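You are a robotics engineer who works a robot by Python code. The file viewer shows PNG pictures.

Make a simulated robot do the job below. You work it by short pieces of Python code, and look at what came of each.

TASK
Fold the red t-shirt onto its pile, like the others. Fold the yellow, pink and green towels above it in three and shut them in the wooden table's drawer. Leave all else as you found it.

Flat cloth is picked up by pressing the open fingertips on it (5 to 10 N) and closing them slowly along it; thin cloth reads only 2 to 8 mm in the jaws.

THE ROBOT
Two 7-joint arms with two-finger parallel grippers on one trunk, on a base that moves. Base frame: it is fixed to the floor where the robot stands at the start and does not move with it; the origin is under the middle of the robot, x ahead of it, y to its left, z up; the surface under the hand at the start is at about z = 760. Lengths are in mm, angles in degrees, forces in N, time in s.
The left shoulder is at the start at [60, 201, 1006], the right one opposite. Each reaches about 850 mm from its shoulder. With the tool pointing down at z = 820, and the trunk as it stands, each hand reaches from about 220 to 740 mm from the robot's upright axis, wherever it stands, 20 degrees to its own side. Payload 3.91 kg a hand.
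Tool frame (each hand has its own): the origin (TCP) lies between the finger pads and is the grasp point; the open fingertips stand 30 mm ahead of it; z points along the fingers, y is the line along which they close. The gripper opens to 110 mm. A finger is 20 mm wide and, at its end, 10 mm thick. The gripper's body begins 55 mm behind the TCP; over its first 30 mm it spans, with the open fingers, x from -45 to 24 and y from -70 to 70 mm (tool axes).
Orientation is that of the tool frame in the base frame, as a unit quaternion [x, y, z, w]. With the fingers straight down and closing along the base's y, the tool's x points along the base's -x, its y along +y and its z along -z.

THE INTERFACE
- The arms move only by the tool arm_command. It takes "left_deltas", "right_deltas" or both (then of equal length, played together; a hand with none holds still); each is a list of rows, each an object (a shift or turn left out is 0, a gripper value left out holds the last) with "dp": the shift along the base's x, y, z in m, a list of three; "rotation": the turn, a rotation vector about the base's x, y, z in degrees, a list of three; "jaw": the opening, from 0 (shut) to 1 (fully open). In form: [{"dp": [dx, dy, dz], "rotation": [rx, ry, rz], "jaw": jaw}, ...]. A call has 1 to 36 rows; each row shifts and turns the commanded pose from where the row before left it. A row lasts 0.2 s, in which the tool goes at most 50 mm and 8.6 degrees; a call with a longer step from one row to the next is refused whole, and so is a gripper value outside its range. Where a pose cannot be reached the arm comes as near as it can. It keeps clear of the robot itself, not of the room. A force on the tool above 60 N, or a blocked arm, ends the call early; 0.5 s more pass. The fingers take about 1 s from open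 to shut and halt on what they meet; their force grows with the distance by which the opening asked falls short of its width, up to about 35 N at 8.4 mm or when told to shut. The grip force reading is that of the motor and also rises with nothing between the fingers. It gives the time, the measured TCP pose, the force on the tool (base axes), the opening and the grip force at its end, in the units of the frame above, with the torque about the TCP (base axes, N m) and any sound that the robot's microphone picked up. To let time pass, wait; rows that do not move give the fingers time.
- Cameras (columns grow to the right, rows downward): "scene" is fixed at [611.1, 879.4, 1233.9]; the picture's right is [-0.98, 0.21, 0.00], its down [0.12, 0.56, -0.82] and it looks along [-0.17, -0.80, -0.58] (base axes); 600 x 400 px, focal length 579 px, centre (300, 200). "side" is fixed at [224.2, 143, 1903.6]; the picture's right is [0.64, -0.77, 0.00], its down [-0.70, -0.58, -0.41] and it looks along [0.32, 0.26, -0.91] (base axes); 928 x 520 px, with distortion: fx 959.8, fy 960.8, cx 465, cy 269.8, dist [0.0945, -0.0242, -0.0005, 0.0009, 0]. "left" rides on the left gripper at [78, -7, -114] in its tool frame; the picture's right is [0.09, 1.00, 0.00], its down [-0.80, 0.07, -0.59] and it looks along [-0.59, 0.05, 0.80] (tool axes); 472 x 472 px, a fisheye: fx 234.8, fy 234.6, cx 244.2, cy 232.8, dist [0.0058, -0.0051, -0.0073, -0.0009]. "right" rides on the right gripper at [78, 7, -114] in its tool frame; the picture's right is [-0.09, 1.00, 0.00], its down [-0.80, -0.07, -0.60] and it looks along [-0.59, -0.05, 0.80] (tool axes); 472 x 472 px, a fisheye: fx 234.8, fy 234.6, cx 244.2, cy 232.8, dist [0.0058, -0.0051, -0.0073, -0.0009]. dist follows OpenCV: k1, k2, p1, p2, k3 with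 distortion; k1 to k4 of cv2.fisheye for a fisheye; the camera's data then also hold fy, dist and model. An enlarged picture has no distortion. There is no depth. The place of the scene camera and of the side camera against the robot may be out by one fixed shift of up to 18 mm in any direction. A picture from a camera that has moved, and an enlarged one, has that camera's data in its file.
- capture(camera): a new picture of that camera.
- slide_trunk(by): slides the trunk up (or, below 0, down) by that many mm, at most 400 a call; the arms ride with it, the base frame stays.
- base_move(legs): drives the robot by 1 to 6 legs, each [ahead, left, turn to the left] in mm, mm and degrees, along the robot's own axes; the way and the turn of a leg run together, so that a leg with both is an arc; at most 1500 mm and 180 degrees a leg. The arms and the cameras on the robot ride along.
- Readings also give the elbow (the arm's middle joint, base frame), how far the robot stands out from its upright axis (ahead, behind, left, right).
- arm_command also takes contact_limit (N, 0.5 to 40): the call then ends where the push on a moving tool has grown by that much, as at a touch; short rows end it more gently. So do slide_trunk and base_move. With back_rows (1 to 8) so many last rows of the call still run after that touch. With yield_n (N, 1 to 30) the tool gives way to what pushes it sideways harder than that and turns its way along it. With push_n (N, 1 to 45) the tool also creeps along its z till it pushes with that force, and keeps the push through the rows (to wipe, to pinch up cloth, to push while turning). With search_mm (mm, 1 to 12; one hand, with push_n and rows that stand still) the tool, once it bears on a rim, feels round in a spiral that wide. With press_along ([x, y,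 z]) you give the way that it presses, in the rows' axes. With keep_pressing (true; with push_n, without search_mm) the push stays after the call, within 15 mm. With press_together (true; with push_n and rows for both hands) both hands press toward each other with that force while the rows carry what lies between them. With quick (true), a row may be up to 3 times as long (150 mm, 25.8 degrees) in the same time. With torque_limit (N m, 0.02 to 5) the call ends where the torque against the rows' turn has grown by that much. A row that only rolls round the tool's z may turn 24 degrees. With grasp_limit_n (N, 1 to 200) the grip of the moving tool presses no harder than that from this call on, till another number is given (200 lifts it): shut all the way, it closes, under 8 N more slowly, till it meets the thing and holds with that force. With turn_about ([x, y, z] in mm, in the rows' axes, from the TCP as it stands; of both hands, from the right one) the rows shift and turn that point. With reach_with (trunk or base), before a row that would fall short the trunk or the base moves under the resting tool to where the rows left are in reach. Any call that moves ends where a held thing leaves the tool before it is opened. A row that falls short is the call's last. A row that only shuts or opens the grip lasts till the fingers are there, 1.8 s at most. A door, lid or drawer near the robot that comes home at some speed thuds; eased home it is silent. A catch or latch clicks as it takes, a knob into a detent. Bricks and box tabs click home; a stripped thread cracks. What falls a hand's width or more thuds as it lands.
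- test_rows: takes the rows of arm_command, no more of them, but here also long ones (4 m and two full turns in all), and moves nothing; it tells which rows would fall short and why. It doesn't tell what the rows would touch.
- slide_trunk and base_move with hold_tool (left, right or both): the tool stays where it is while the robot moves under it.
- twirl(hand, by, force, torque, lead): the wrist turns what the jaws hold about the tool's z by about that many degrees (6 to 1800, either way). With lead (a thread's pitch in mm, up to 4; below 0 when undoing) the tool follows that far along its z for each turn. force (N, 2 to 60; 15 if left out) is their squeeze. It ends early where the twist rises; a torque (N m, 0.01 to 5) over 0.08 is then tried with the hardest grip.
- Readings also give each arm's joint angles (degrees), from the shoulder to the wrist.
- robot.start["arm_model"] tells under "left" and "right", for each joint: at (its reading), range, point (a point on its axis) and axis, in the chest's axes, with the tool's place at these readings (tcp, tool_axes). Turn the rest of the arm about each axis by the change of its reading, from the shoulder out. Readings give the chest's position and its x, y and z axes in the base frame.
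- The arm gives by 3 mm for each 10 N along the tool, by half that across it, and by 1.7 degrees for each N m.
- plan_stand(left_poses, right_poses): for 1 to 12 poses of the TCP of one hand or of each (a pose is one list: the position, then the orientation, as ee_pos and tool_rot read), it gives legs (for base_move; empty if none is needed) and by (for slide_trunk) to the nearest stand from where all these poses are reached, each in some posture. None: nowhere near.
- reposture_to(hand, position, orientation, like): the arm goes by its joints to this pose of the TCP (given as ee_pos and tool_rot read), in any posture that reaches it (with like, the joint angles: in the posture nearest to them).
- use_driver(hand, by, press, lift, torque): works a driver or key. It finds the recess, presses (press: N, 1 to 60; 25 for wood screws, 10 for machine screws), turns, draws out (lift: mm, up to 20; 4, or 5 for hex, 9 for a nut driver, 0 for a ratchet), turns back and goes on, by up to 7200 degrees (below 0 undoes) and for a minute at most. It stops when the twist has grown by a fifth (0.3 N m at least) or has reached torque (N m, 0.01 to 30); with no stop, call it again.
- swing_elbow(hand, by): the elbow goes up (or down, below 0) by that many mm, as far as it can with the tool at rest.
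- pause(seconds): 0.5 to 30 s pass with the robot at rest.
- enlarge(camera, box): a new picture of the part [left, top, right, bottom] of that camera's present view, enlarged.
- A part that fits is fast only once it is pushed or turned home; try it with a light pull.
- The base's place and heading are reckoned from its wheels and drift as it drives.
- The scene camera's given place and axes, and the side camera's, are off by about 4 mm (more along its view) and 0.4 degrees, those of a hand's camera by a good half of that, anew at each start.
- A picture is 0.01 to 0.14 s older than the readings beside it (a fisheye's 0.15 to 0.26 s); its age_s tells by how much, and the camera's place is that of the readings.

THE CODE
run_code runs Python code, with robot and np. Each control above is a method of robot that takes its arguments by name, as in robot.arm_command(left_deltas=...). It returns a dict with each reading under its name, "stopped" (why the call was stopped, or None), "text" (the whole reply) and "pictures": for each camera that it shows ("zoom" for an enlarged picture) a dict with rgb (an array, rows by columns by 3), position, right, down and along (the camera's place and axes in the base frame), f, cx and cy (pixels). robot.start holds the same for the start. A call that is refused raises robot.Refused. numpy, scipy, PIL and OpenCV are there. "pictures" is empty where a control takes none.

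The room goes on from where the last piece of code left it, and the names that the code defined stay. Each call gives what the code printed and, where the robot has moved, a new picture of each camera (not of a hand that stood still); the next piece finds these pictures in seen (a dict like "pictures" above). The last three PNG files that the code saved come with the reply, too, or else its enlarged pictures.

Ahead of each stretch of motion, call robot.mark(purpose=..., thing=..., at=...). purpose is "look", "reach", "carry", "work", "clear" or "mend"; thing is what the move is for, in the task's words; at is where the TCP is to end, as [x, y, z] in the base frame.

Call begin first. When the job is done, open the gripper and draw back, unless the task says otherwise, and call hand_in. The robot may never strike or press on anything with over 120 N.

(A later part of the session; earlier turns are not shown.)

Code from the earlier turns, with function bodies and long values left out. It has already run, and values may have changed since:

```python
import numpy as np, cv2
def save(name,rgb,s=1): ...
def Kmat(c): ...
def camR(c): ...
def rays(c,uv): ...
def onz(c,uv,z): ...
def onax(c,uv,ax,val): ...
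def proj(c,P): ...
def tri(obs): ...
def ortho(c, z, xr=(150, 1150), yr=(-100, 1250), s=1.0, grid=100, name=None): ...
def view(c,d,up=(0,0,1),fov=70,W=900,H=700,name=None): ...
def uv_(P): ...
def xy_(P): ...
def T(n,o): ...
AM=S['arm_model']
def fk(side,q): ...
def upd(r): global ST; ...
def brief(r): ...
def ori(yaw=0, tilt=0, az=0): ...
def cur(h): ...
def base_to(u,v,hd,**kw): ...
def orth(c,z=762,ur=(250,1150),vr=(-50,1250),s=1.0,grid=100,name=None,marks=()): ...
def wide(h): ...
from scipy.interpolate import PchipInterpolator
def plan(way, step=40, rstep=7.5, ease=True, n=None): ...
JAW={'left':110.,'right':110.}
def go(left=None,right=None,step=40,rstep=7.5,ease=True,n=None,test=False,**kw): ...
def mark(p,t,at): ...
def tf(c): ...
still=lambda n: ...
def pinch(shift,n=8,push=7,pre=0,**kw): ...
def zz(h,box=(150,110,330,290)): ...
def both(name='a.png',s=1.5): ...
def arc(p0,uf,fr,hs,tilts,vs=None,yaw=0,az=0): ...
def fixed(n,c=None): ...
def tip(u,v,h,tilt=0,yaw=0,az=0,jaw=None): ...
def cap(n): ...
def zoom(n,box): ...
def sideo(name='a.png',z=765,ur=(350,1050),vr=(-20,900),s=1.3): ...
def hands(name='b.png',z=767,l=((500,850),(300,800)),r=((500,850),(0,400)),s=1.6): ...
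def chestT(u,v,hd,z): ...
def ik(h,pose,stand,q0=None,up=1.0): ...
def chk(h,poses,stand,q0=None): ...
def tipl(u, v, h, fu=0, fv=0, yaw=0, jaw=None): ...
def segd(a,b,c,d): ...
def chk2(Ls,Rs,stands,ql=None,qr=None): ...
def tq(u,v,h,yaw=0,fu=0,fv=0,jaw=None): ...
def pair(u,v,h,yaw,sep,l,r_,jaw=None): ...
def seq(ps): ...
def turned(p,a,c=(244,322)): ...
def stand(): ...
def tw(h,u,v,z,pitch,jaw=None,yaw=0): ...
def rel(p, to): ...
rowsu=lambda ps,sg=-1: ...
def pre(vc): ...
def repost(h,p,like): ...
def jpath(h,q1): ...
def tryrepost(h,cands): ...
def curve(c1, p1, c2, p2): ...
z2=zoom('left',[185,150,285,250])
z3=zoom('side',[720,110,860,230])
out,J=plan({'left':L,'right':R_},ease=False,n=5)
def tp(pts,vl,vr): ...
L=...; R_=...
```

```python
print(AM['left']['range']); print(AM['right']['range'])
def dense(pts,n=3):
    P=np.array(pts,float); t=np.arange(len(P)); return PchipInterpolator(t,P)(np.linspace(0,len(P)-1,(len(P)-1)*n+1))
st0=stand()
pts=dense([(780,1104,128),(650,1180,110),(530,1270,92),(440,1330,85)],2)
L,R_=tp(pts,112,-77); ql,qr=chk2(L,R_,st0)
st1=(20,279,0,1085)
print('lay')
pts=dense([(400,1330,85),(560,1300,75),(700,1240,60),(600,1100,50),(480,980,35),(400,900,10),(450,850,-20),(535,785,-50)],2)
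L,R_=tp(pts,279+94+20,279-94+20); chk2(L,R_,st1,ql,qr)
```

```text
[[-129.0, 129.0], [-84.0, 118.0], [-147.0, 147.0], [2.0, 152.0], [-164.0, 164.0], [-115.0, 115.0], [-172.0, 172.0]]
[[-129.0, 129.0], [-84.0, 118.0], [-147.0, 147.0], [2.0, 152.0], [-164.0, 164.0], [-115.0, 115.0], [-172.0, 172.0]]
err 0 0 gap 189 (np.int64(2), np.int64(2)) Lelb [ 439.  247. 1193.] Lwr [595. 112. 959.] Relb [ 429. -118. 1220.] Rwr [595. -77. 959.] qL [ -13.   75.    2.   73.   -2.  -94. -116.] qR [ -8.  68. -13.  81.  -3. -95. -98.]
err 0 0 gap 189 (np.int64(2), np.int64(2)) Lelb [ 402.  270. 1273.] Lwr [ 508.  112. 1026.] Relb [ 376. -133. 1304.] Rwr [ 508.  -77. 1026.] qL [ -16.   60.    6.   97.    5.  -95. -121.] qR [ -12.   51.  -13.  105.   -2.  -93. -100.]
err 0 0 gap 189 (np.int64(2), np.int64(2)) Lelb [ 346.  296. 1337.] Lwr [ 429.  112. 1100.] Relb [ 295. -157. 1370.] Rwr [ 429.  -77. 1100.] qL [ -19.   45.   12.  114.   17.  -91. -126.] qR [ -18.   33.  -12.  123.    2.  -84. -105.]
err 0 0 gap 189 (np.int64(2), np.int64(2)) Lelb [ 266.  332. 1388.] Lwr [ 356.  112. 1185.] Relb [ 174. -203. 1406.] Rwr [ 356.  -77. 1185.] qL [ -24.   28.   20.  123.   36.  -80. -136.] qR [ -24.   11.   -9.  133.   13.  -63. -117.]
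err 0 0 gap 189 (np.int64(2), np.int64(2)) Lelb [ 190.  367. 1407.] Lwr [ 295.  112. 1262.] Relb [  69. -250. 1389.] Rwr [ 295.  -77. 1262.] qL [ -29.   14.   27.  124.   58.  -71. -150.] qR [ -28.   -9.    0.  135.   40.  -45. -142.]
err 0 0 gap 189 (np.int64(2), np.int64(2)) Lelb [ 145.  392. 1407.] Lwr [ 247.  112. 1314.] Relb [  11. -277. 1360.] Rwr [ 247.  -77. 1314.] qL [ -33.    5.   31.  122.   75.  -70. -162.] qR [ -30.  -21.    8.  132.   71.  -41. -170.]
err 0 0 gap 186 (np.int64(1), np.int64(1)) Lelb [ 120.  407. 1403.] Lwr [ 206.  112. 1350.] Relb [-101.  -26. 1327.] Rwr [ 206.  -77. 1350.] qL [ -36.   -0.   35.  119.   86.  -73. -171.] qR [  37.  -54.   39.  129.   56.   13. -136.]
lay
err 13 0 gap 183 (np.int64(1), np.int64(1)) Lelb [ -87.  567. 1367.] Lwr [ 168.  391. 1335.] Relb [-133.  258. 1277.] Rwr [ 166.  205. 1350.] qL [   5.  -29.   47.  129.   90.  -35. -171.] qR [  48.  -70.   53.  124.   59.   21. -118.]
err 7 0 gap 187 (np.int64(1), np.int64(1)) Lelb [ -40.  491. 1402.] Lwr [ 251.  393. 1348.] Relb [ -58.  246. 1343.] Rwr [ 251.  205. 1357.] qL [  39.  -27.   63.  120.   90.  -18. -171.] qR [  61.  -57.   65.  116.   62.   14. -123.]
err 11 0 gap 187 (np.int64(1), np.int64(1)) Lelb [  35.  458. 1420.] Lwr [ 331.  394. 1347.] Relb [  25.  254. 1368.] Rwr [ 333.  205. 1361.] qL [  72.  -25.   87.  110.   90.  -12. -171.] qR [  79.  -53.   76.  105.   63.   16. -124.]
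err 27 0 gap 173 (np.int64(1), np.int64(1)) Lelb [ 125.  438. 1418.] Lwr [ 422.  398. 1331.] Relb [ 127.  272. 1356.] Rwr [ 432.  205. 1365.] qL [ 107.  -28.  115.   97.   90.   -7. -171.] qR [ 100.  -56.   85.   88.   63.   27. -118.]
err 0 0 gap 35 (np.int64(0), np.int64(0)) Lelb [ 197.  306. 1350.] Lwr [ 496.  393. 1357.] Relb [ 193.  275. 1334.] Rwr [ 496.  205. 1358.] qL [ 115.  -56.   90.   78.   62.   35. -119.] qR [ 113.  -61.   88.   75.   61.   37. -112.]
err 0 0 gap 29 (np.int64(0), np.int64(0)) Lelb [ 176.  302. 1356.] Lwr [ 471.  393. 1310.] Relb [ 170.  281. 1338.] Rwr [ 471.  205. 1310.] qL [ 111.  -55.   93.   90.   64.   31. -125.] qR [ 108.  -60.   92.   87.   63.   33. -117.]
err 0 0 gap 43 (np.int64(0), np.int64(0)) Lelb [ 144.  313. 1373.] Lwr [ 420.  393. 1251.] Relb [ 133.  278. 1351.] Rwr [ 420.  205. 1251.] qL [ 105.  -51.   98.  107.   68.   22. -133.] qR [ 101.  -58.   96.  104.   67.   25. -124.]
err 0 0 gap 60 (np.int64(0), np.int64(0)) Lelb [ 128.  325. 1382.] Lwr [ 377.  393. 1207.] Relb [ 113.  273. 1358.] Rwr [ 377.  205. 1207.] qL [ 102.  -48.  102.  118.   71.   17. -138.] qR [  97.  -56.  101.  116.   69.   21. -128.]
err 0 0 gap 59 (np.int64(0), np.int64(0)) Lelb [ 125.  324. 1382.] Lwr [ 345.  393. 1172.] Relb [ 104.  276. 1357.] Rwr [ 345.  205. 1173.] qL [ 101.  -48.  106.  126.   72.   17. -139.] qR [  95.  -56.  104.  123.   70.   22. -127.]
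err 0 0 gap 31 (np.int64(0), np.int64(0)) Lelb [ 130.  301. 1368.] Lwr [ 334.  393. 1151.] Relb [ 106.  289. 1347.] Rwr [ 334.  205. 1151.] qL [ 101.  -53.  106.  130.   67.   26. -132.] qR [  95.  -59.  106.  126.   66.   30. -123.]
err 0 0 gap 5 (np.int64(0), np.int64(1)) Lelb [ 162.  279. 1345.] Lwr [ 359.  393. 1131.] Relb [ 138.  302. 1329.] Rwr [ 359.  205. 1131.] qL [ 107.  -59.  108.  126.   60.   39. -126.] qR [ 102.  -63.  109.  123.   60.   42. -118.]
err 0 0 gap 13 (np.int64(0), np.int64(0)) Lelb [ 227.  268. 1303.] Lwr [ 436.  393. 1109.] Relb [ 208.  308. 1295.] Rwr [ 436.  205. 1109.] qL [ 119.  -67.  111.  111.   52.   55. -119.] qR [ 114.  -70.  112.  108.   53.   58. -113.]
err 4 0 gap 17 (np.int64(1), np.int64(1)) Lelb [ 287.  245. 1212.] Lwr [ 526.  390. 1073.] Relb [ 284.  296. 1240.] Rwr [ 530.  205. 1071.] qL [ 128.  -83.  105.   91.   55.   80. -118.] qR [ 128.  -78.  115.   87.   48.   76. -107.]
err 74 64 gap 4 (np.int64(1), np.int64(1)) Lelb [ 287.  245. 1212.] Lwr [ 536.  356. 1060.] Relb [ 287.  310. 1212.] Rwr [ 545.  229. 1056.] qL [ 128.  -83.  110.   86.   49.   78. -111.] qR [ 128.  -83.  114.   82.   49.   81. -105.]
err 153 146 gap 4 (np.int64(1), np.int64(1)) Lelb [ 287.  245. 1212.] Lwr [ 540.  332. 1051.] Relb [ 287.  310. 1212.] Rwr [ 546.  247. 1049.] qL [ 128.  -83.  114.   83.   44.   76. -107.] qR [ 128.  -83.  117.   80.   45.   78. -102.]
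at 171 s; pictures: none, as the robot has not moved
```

```python
def poses(pts,hw=94):
    L=[];R_=[]
    for p in pts:
        u,vc,z,pi=p[:4]; yl=p[4] if len(p)>4 else 0; yr=p[5] if len(p)>5 else -yl
        L.append(tw('left',u,vc+hw,z,pi,yaw=yl)); R_.append(tw('right',u,vc-hw,z,pi,yaw=yr))
    return L,R_
def longrows(h,W):
    p,R=cur(h); rows=[]
    for w in W:
        rows.append({'dp':[float(a) for a in (xy_(w[0])-xy_(p))/1000],'rotation':[float(a) for a in np.degrees((w[1]*R.inv()).as_rotvec())]}); p,R=w[0],w[1]
    return rows
def trial(L,R_,n=330):
    t=robot.test_rows(left_deltas=longrows('left',L),right_deltas=longrows('right',R_))['text']
    import re
    t=t.replace('(1 is at the shoulder)','').replace('; with reach_with the robot looks for a place from which the rows are in reach','').replace(' would fall short','').replace('another posture of the arm reaches the last pose','other posture ok')
    return t[:n]
lay=[(740,91,1240,60),(620,91,1100,50),(500,91,980,35),(420,91,900,10),(470,91,850,-20),(555,91,785,-50)]
C={
'A':[(650,17,1180,110),(530,17,1270,92),(440,17,1330,85),(560,91,1300,95),(740,91,1250,95)],
'A2':[(650,17,1180,110),(530,17,1270,100),(440,17,1330,95),(560,91,1280,100),(740,91,1250,100,-20),(740,91,1245,70,-20)],
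'B':[(740,17,1250,110),(700,17,1400,90),(600,17,1480,80),(500,17,1500,75),(620,91,1380,70)],
'B2':[(740,17,1250,110,-20,10),(700,17,1400,90,-25,10),(600,17,1480,80,-10,0),(500,17,1500,75),(620,91,1380,70)],
'C':[(740,17,1200,100,-25,10),(720,17,1280,70,-25,10),(600,17,1380,60,-10,0),(460,17,1420,60),(620,91,1330,60)],
'D':[(740,17,1150,90),(720,17,1200,45),(600,17,1300,45),(460,17,1400,55),(620,91,1330,60)],
}
for k,v in C.items(): print(k,len(v),trial(*poses(v+lay)))
```

```text
A 5 right hand: row 11 (row 11: joint 1, 2 at its end ; short by 104.0 mm and 26.0 degrees; other posture ok)
A2 6 every row is in reach
B 5 right hand: row 4, 5, 6 (row 4: the arm would meet the robot's body; short by 82.0 mm and 4.0 degrees; other posture ok)
B2 5 every row is in reach
C 5 every row is in reach
D 5 every row is in reach
at 171 s; pictures: scene, side
```

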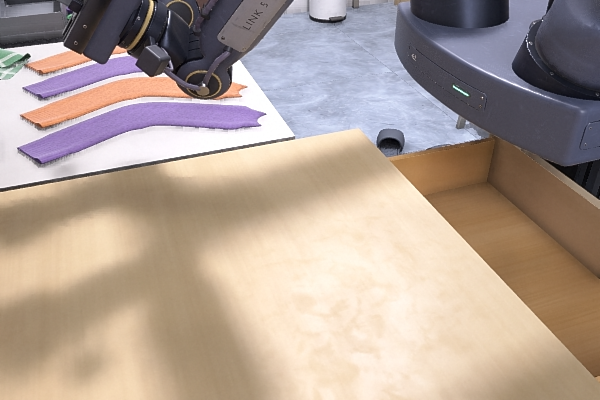

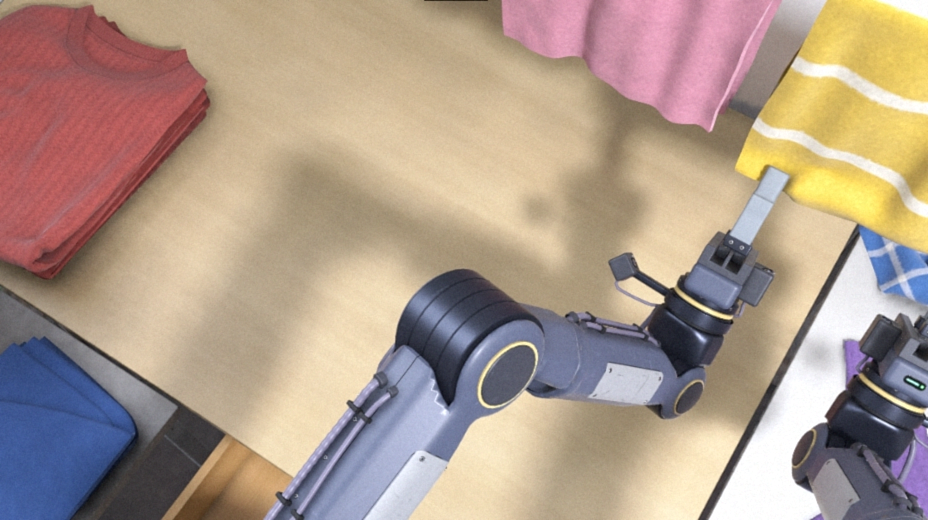

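```python
pull=[(742,17,1180,102,-15,5),(710,17,1265,70,-18,6),(605,17,1375,62,-8,2),(455,17,1440,62)]
L,R_=poses(pull,94)
print(trial(*poses(pull+[(620,91,1330,60)]+lay)))
t=robot.test_rows(**plan({'left':L,'right':R_},step=38)[0])['text']; print(t)
if 'every row' in t:
    mark('carry','yellow towel',L[-1][0])
    r=go(L,R_,step=38)
    save('a.png',np.hstack([cap('left')['rgb'],cap('right')['rgb']]),1.5)
```

```text
every row is in reach
every row is in reach
t 176.9 stopped None
  left uv [ 427.7  111.6 1454.1] F [ 1.8 -1.4  0.1] w 6.2 gf 28.4 elb [ 119.9  364.  1415. ] q [-96.   7. -31.  76. -58.  81. -35.]
  right uv [ 428.3  -76.3 1454.2] F [ 0.   0.1 -0.3] w 4.8 gf 6.7 elb [  -1.     0.1 1379. ] q [-121.   46. -138.   84.   30.   64. -106.]
  base uv [61.5 90.8] hd -0.3 chest z 1085.4
  | left joints allow a turn about the tool's z of: [130.0, -210.0] / right joints allow a turn about the tool's z of: [0.0, -70.0]
at 177 s; pictures: scene, right, left, side, a.png
```

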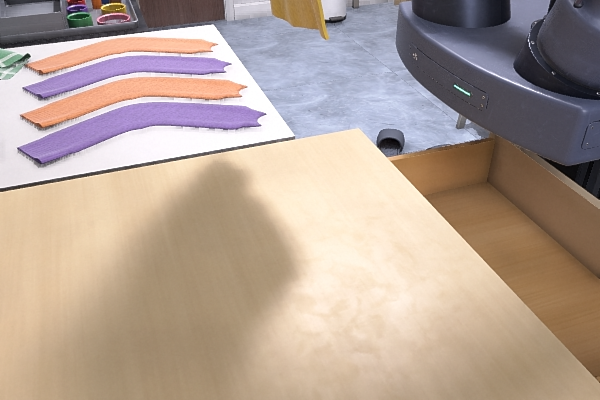

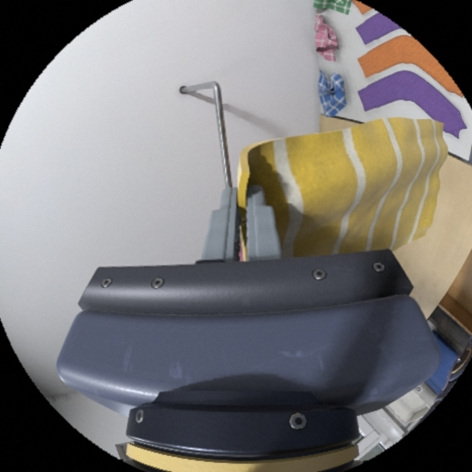

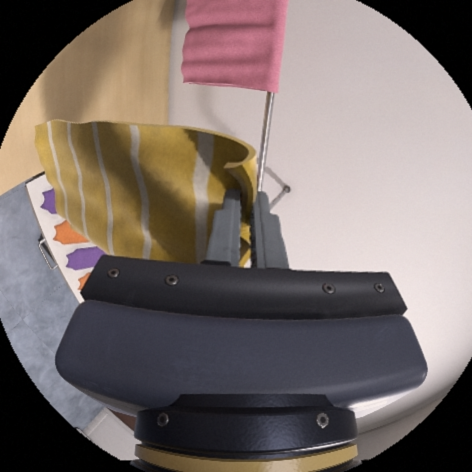

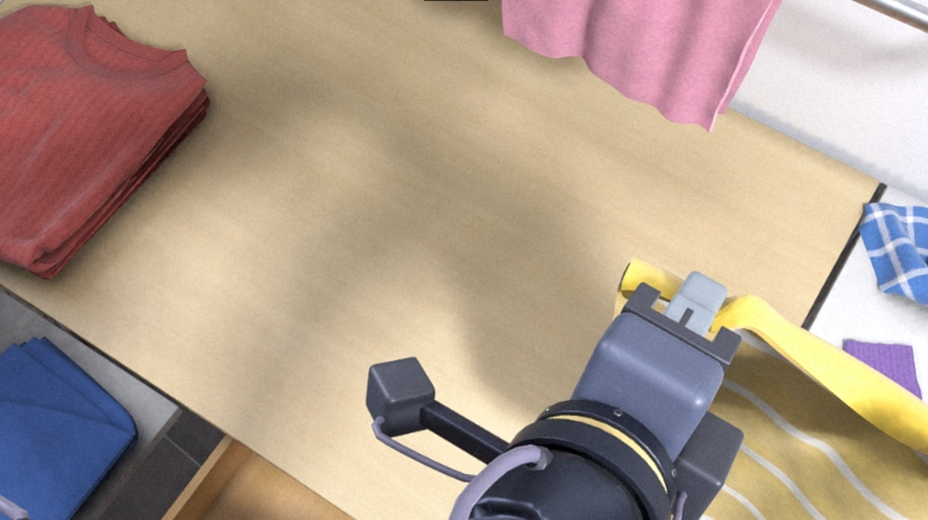

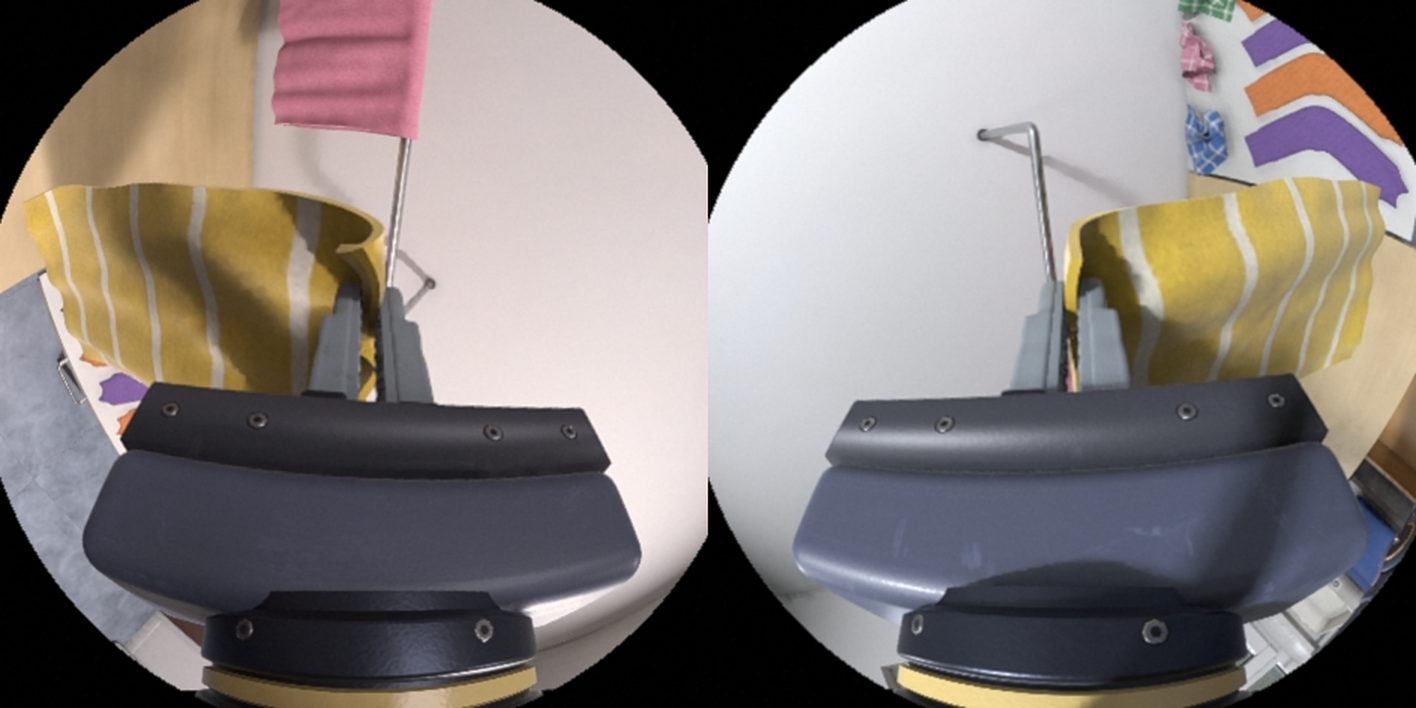

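```python
mark('carry','yellow towel',(406,206+94,1454))
r=base_to(40,279,0)
cL=wide('left'); cR=wide('right'); cC=cap('scene')
save('a.png',np.hstack([cL['rgb'],cR['rgb']]),1.8); save('b.png',cC['rgb'],2)
```

```text
leg [-22.  188.1   0.3]
t 179.0 stopped None
  left uv [ 406.4  299.8 1453.7] F [ 1.7 -1.4  0. ] w 6.2 gf 28.4 elb [  96.8  550.3 1415. ] q [-96.   7. -31.  76. -58.  81. -35.]
  right uv [ 407.2  112.1 1454.2] F [ 0.1  0.2 -0.3] w 4.8 gf 6.8 elb [ -23.   187.3 1379. ] q [-121.   46. -138.   84.   30.   64. -106.]
  base uv [ 39.9 276.6] hd 0.2 chest z 1085.4
at 179 s; pictures: scene, right, left, side, a.png, b.png
```

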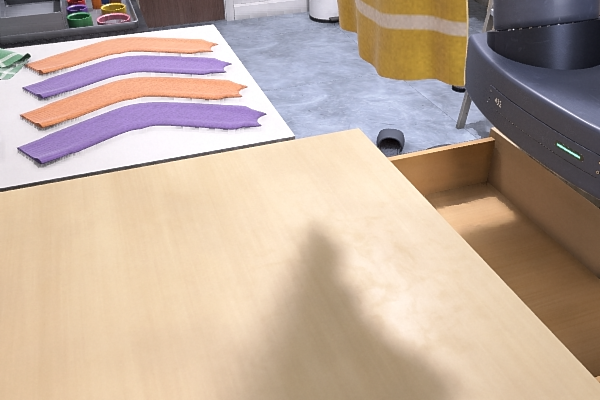

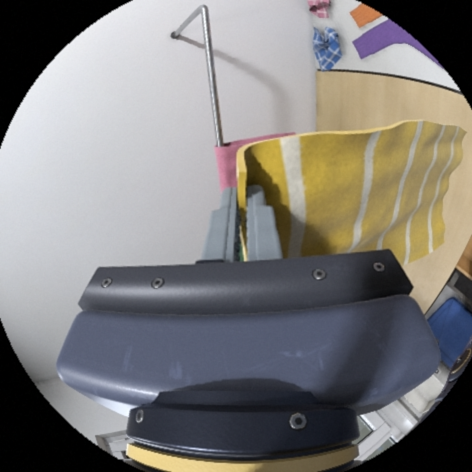

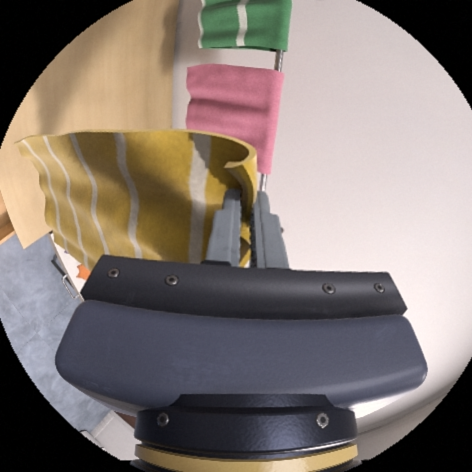

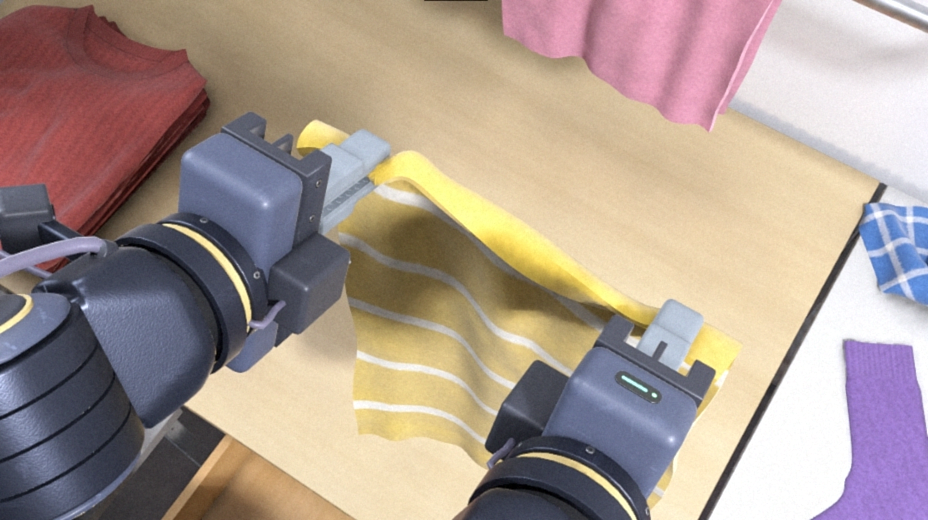

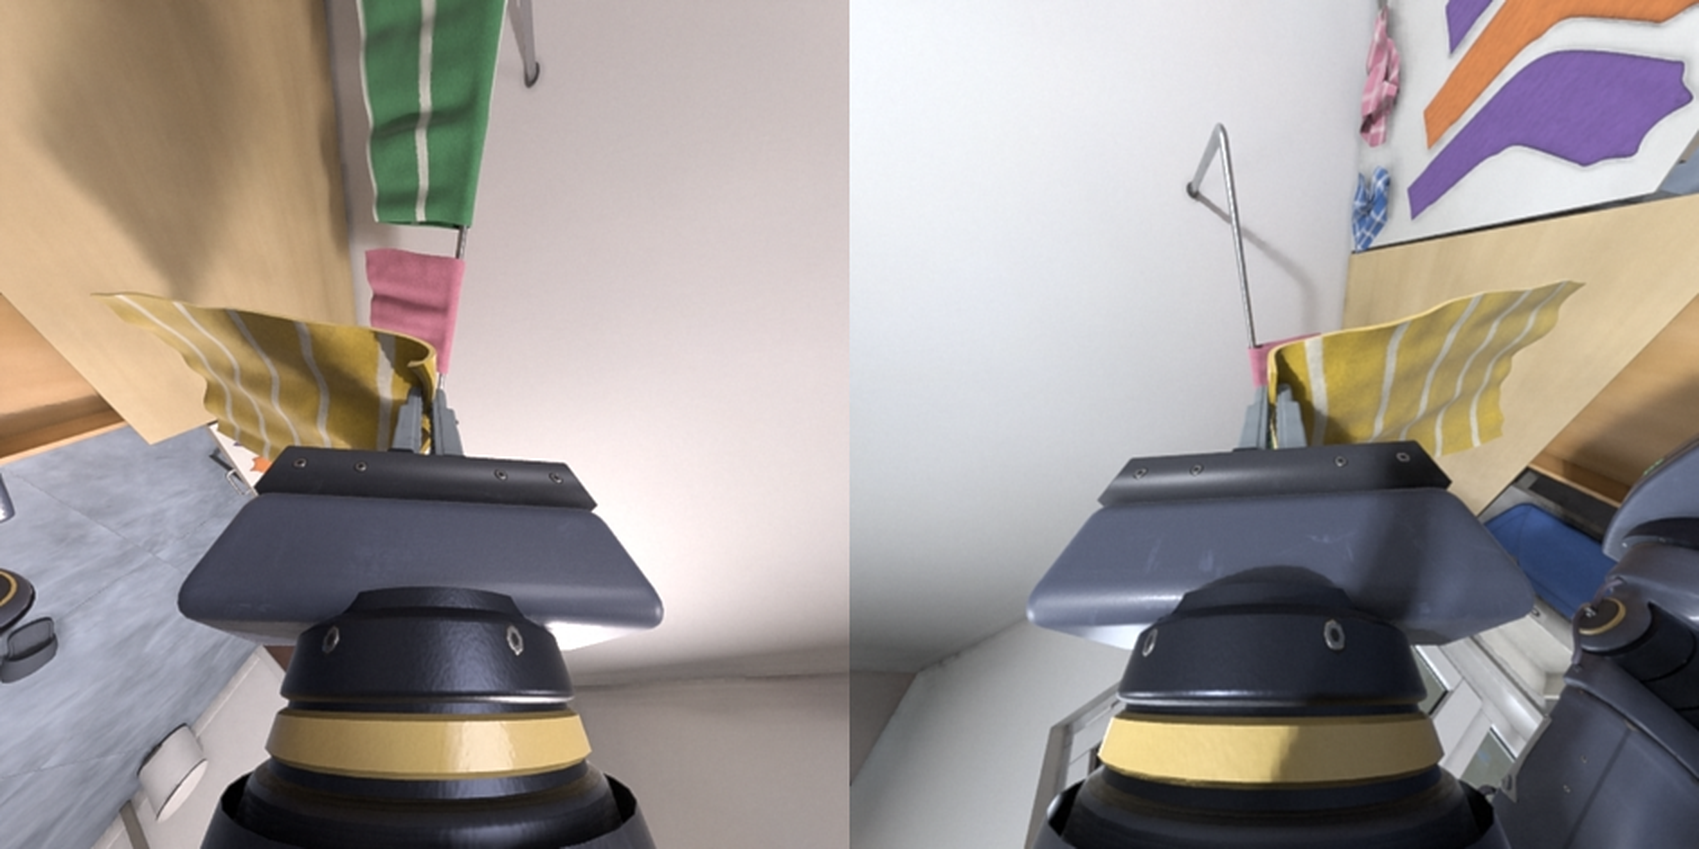

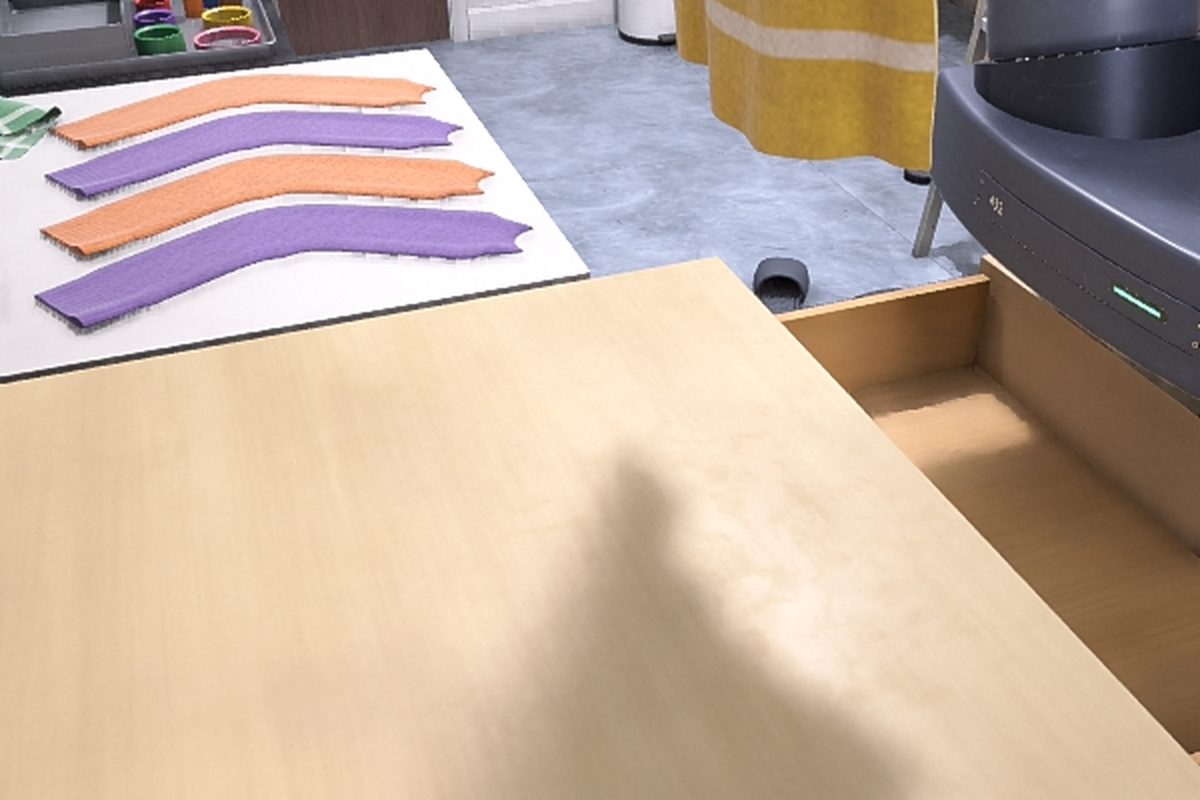

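```python
a,b,c=tf(cL),tf(cR),tf(cC); s=tf(seen['side'])
print('BL',tri([(a,(92/1.8,294/1.8)),(b,((1503-849.6)/1.8,437/1.8))]),tri([(a,(92/1.8,294/1.8)),(c,(931/2,170/2))]),tri([(s,(358,433)),(c,(931/2,170/2))]))
print('BR',tri([(b,((1585-849.6)/1.8,283/1.8)),(c,(680/2,60/2))]))
c2=cap('scene'); print(c2.get('age_s')); save('a.png',c2['rgb'],1)
print(cur('left')[0]+30*uv_(cur('left')[1].apply([0,0,1.])))
```

```text
BL (array([368. , 323.6, 990.7]), [4.5, 4.5]) (array([370.6, 325.4, 985.1]), [3.5, 3.5]) (array([379.9, 333.8, 989.6]), [6.0, 6.0])
BR (array([400.7,  78.2, 964.8]), [2.8, 2.8])
0.031
[ 432.9  299.8 1439.7]
at 182 s; pictures: a.png
```

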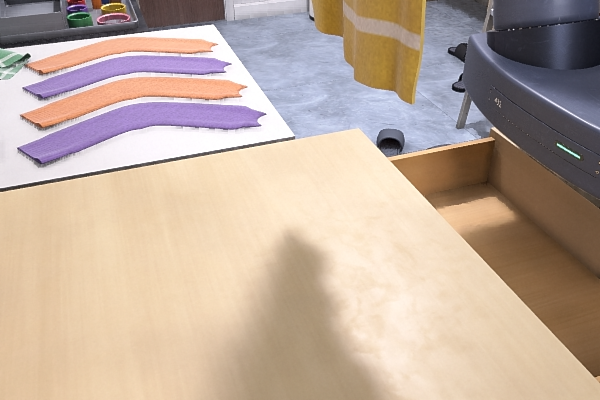

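```python
print(onz(a,np.array([(150,443),(75,368),(2,295),(205,424)])/1.8,760))
print(onz(b,np.array([(1470-849.6,527),(1560-849.6,447),(1697-849.6,328)])/1.8,760))
print('scene',onz(c,np.array([(717,258),(950,500),(1190,760)])/2,760))
print('side',onz(s,np.array([(232,435),(355,519),(182,405)]),760))
to=(-45,277,0)
lay=[(560,279,1340,60),(680,279,1255,55),(560,279,1090,40),(400,279,930+20,15),(290,279,900,0),(360,279,835,-22),(425,279,778,-45)]
L,R_=poses(lay); L=[rel(p,to) for p in L]; R_=[rel(p,to) for p in R_]
print(trial(L,R_))
more=[(490,279,790,-40),(600,279,790,-8),(615,279,762,-6),(470,279,915,10),(330,279,785,40)]
L,R_=poses(lay+more); L=[rel(p,to) for p in L]; R_=[rel(p,to) for p in R_]
print(trial(L,R_,600))
```

```text
[[324.9  -8.  760. ]
 [323.5 182.8 760. ]
 [322.6 298.9 760. ]
 [428.6 -13.  760. ]]
[[310.6 830.9 760. ]
 [301.3 421.7 760. ]
 [293.1 157.9 760. ]]
scene [[328.3   1.1 760. ]
 [320.7 342.6 760. ]
 [320.8 551.7 760. ]]
side [[337.8 510.8 760. ]
 [336.8 328.5 760. ]
 [334.6 585.1 760. ]]
every row is in reach
every row is in reach
at 186 s; pictures: scene, side
```

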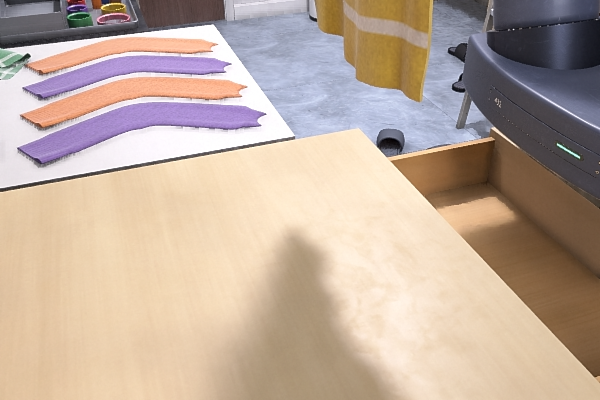

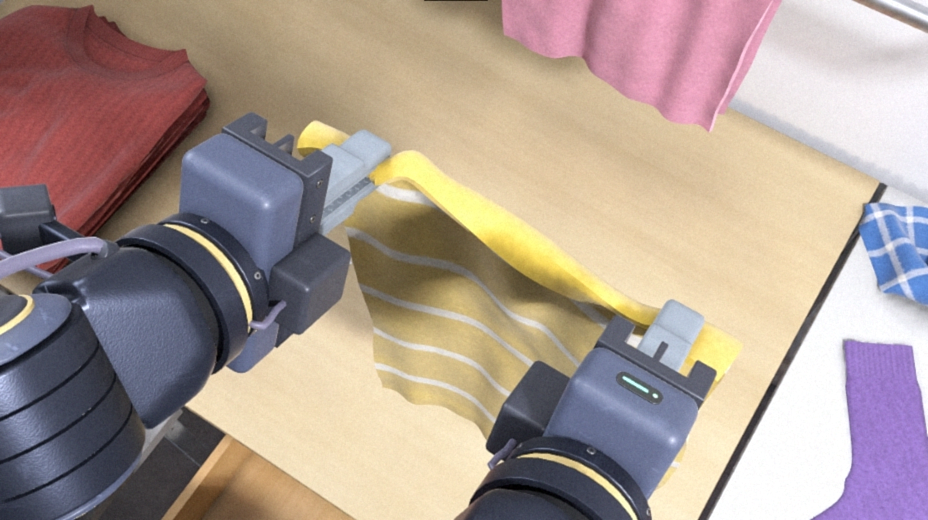

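```python
def poses2(pts,hw=95,dl=(0,0),dr=(0,0)):
    L=[];R_=[]
    for p in pts:
        u,vc,z,pi=p[:4]; e=p[4] if len(p)>4 else (0,0)
        L.append(tw('left',u-e[0]/2,vc+hw,z-e[1]/2,pi)); R_.append(tw('right',u+e[0]/2,vc-hw,z+e[1]/2,pi))
    return L,R_
L,R_=poses2([(680,279,1256,55,(0,10))])
mark('carry','yellow towel',L[-1][0])
r=base_to(-45,277,0)
t=robot.test_rows(**plan({'left':L,'right':R_},n=12,ease=False)[0])['text']; print(t)
if 'every row' in t:
    r=go(L,R_,n=12,ease=False)
```

```text
leg [-84.9   0.6  -0.2]
t 187.0 stopped None
  left uv [ 322.2  299.  1453.9] F [ 1.6 -1.4  0. ] w 6.2 gf 28.1 elb [  14.3  551.5 1415. ] q [-96.   7. -31.  76. -58.  81. -35.]
  right uv [ 322.5  111.5 1454.4] F [-0.1  0.2 -0.5] w 4.8 gf 7.6 elb [-106.5  188.6 1379. ] q [-121.   46. -138.   84.   30.   64. -106.]
  base uv [-47.  278.7] hd -0.8 chest z 1085.4
every row is in reach
t 190.4 stopped None
  left uv [ 656.8  373.8 1267.3] F [ 2.  -1.7  0.2] w 6.2 gf 27.9 elb [ 183.4  452.8 1380. ] q [-36.  38. -26.  59. -23.  39. -66.]
  right uv [ 657.5  183.9 1276.3] F [ 0.   0.5 -0.5] w 4.8 gf 6.8 elb [ 178.9  214.5 1345. ] q [-54.  55. -78.  56.  41.  44. -98.]
  base uv [-47.1 278.8] hd -0.8 chest z 1085.5
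  | left joints allow a turn about the tool's z of: [120.0, -230.0] / right joints allow a turn about the tool's z of: [280.0, -110.0]
at 190 s; pictures: scene, right, left, side
```

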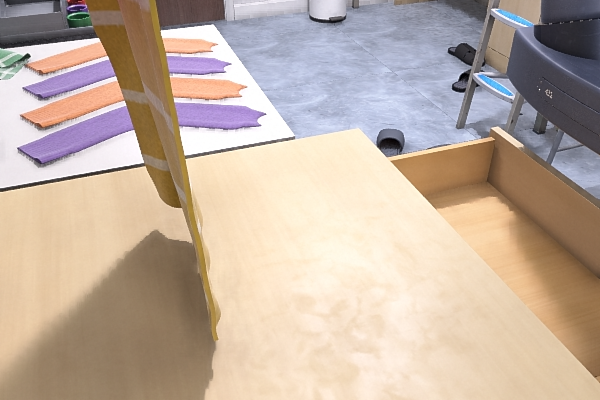

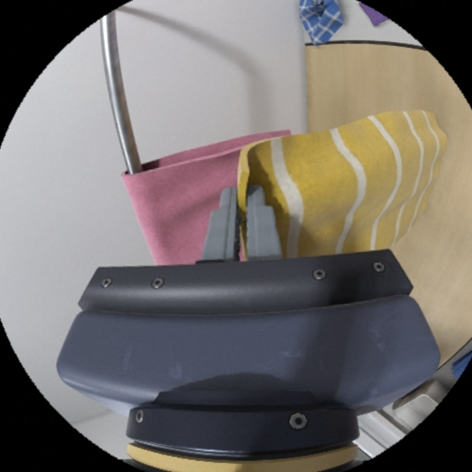

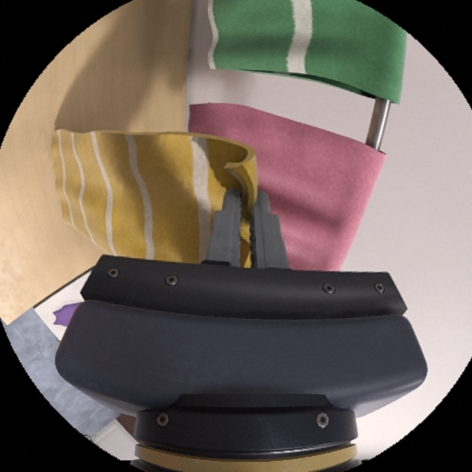

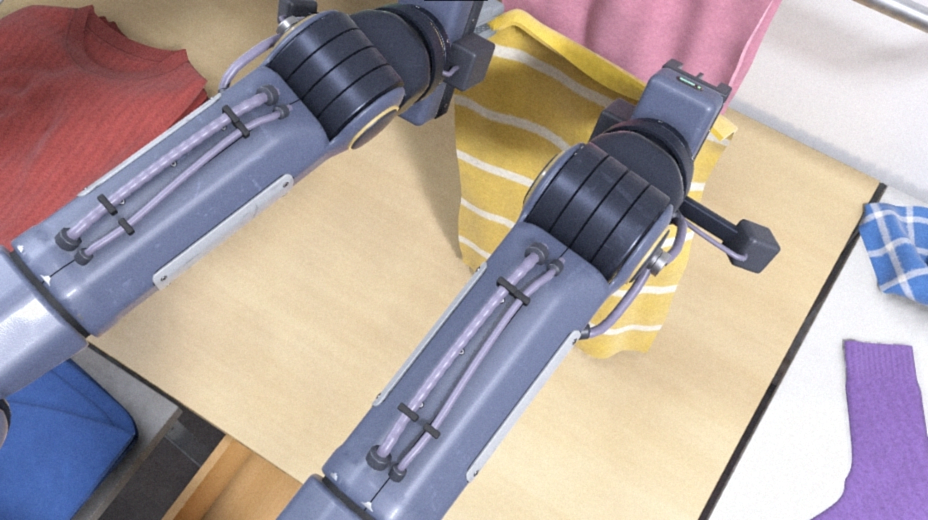

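```python
cC=zoom('scene',[100,160,300,360]); cL=zoom('left',[30,110,130,260]); cR=zoom('right',[370,90,470,240])
save('a.png',cC['rgb'],2); save('b.png',np.hstack([cL['rgb'],cR['rgb']]),1.8)
print(cC['rgb'].shape,cL['rgb'].shape)
```

```text
(400, 600, 3) (472, 472, 3)
at 194 s; pictures: a.png, b.png
```

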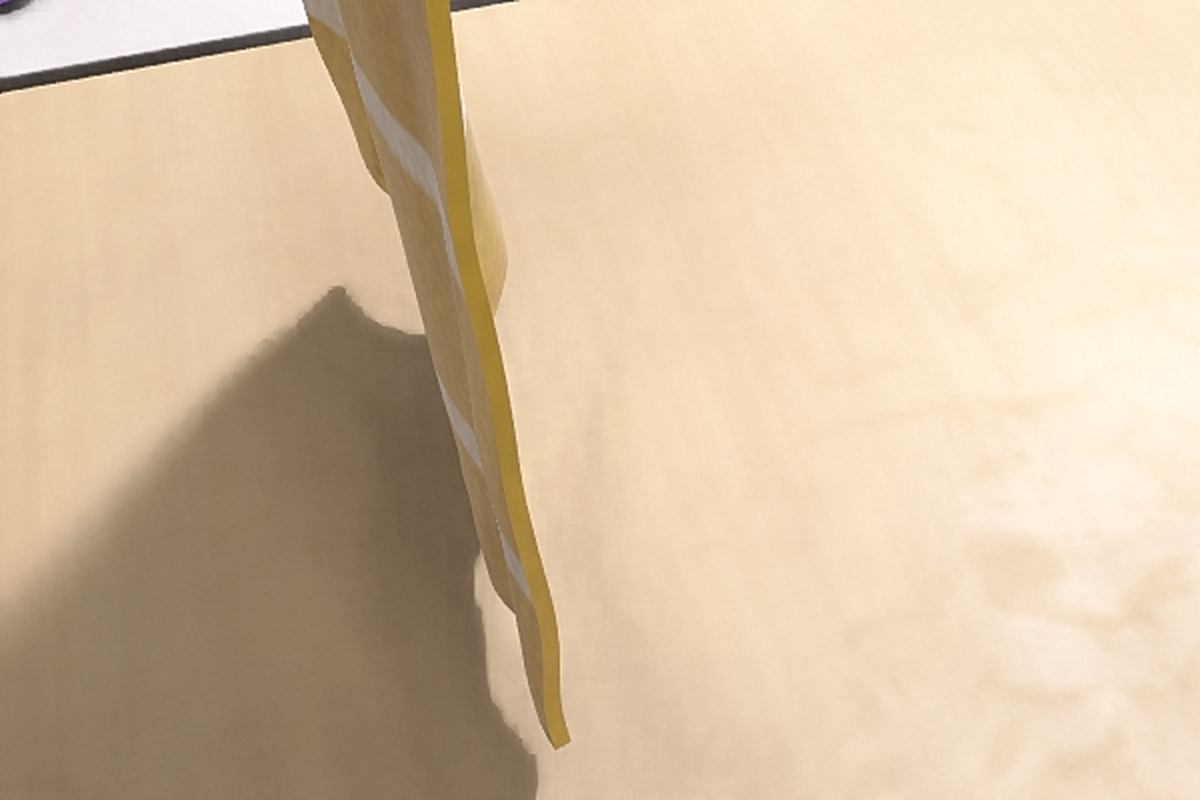

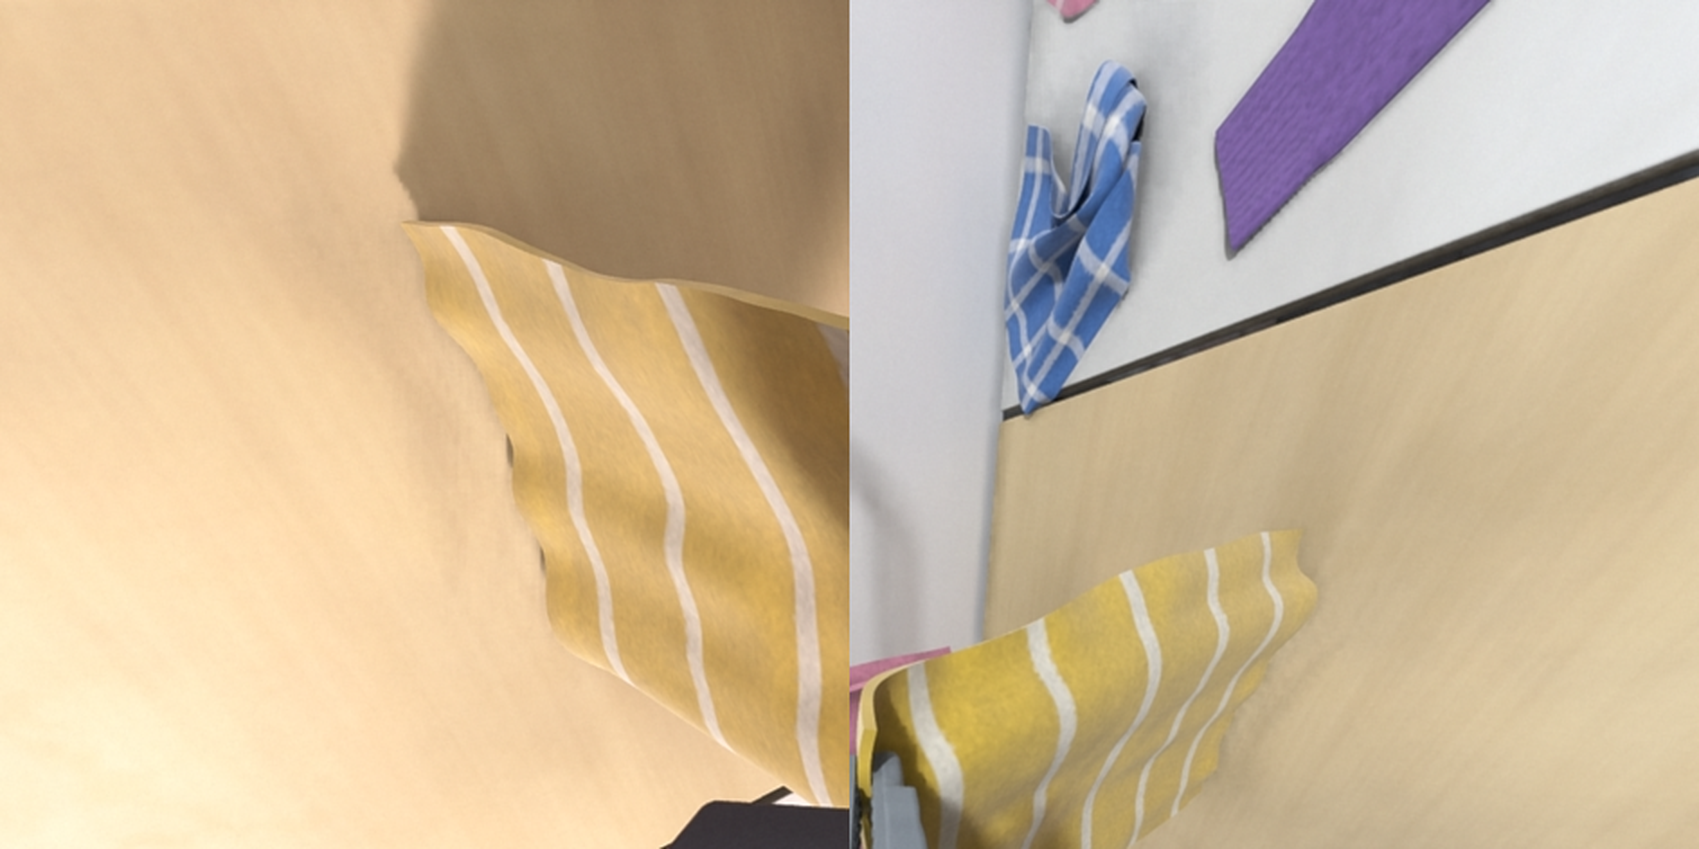

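```python
a,b,c=tf(cL),tf(cR),tf(cC)
print('BL',tri([(a,(401/1.8,222/1.8)),(b,((1217-849.6)/1.8,768/1.8))]),tri([(a,(401/1.8,222/1.8)),(c,(562/2,746/2))]))
print('BR',tri([(a,(565/1.8,648/1.8)),(b,((1302-849.6)/1.8,531/1.8))]),tri([(b,((1302-849.6)/1.8,531/1.8)),(c,(388/2,192/2))]))
```

```text
BL (array([689.8, 377.1, 729.7]), [5.0, 5.0]) (array([688. , 381. , 763.4]), [0.8, 0.8])
BR (array([694.2, 134.7, 719.2]), [14.6, 14.6]) (array([698.3, 131.1, 771.5]), [1.8, 1.8])
at 194 s; pictures: none, as the robot has not moved
```

```python
L,R_=poses2([(635,279,1249,54),(575,279,1215,50),(510,279,1148,42),(445,279,1066,30)])
t=robot.test_rows(**plan({'left':L,'right':R_},step=28)[0])['text']; print(t)
mark('work','yellow towel',L[-1][0])
r=go(L,R_,step=28)
hands('a.png',z=764,l=((280,720),(100,460)),r=((280,720),(100,460)),s=1.8)
save('b.png',orth(cap('scene'),z=764,ur=(280,720),vr=(100,460),s=1.8,grid=50),1)
```

```text
every row is in reach
t 199.1 stopped None
  left uv [ 429.3  373.6 1092. ] F [ 1.2 -1.   0.4] w 4.8 gf 22.8 elb [  79.  497. 1417.] q [-57.  19. -36. 110. -31.  37. -48.]
  right uv [ 429.3  183.6 1092.9] F [-0.3 -0.1 -0.4] w 4.8 gf 6.7 elb [  38.7  229.9 1384. ] q [ -85.   48.  -84.  109.   37.   40. -104.]
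  base uv [-47.1 278.8] hd -0.8 chest z 1085.1
  | left joints allow a turn about the tool's z of: [130.0, -190.0] / right joints allow a turn about the tool's z of: [300.0, -130.0]
at 200 s; pictures: scene, right, left, side, a.png, b.png
```

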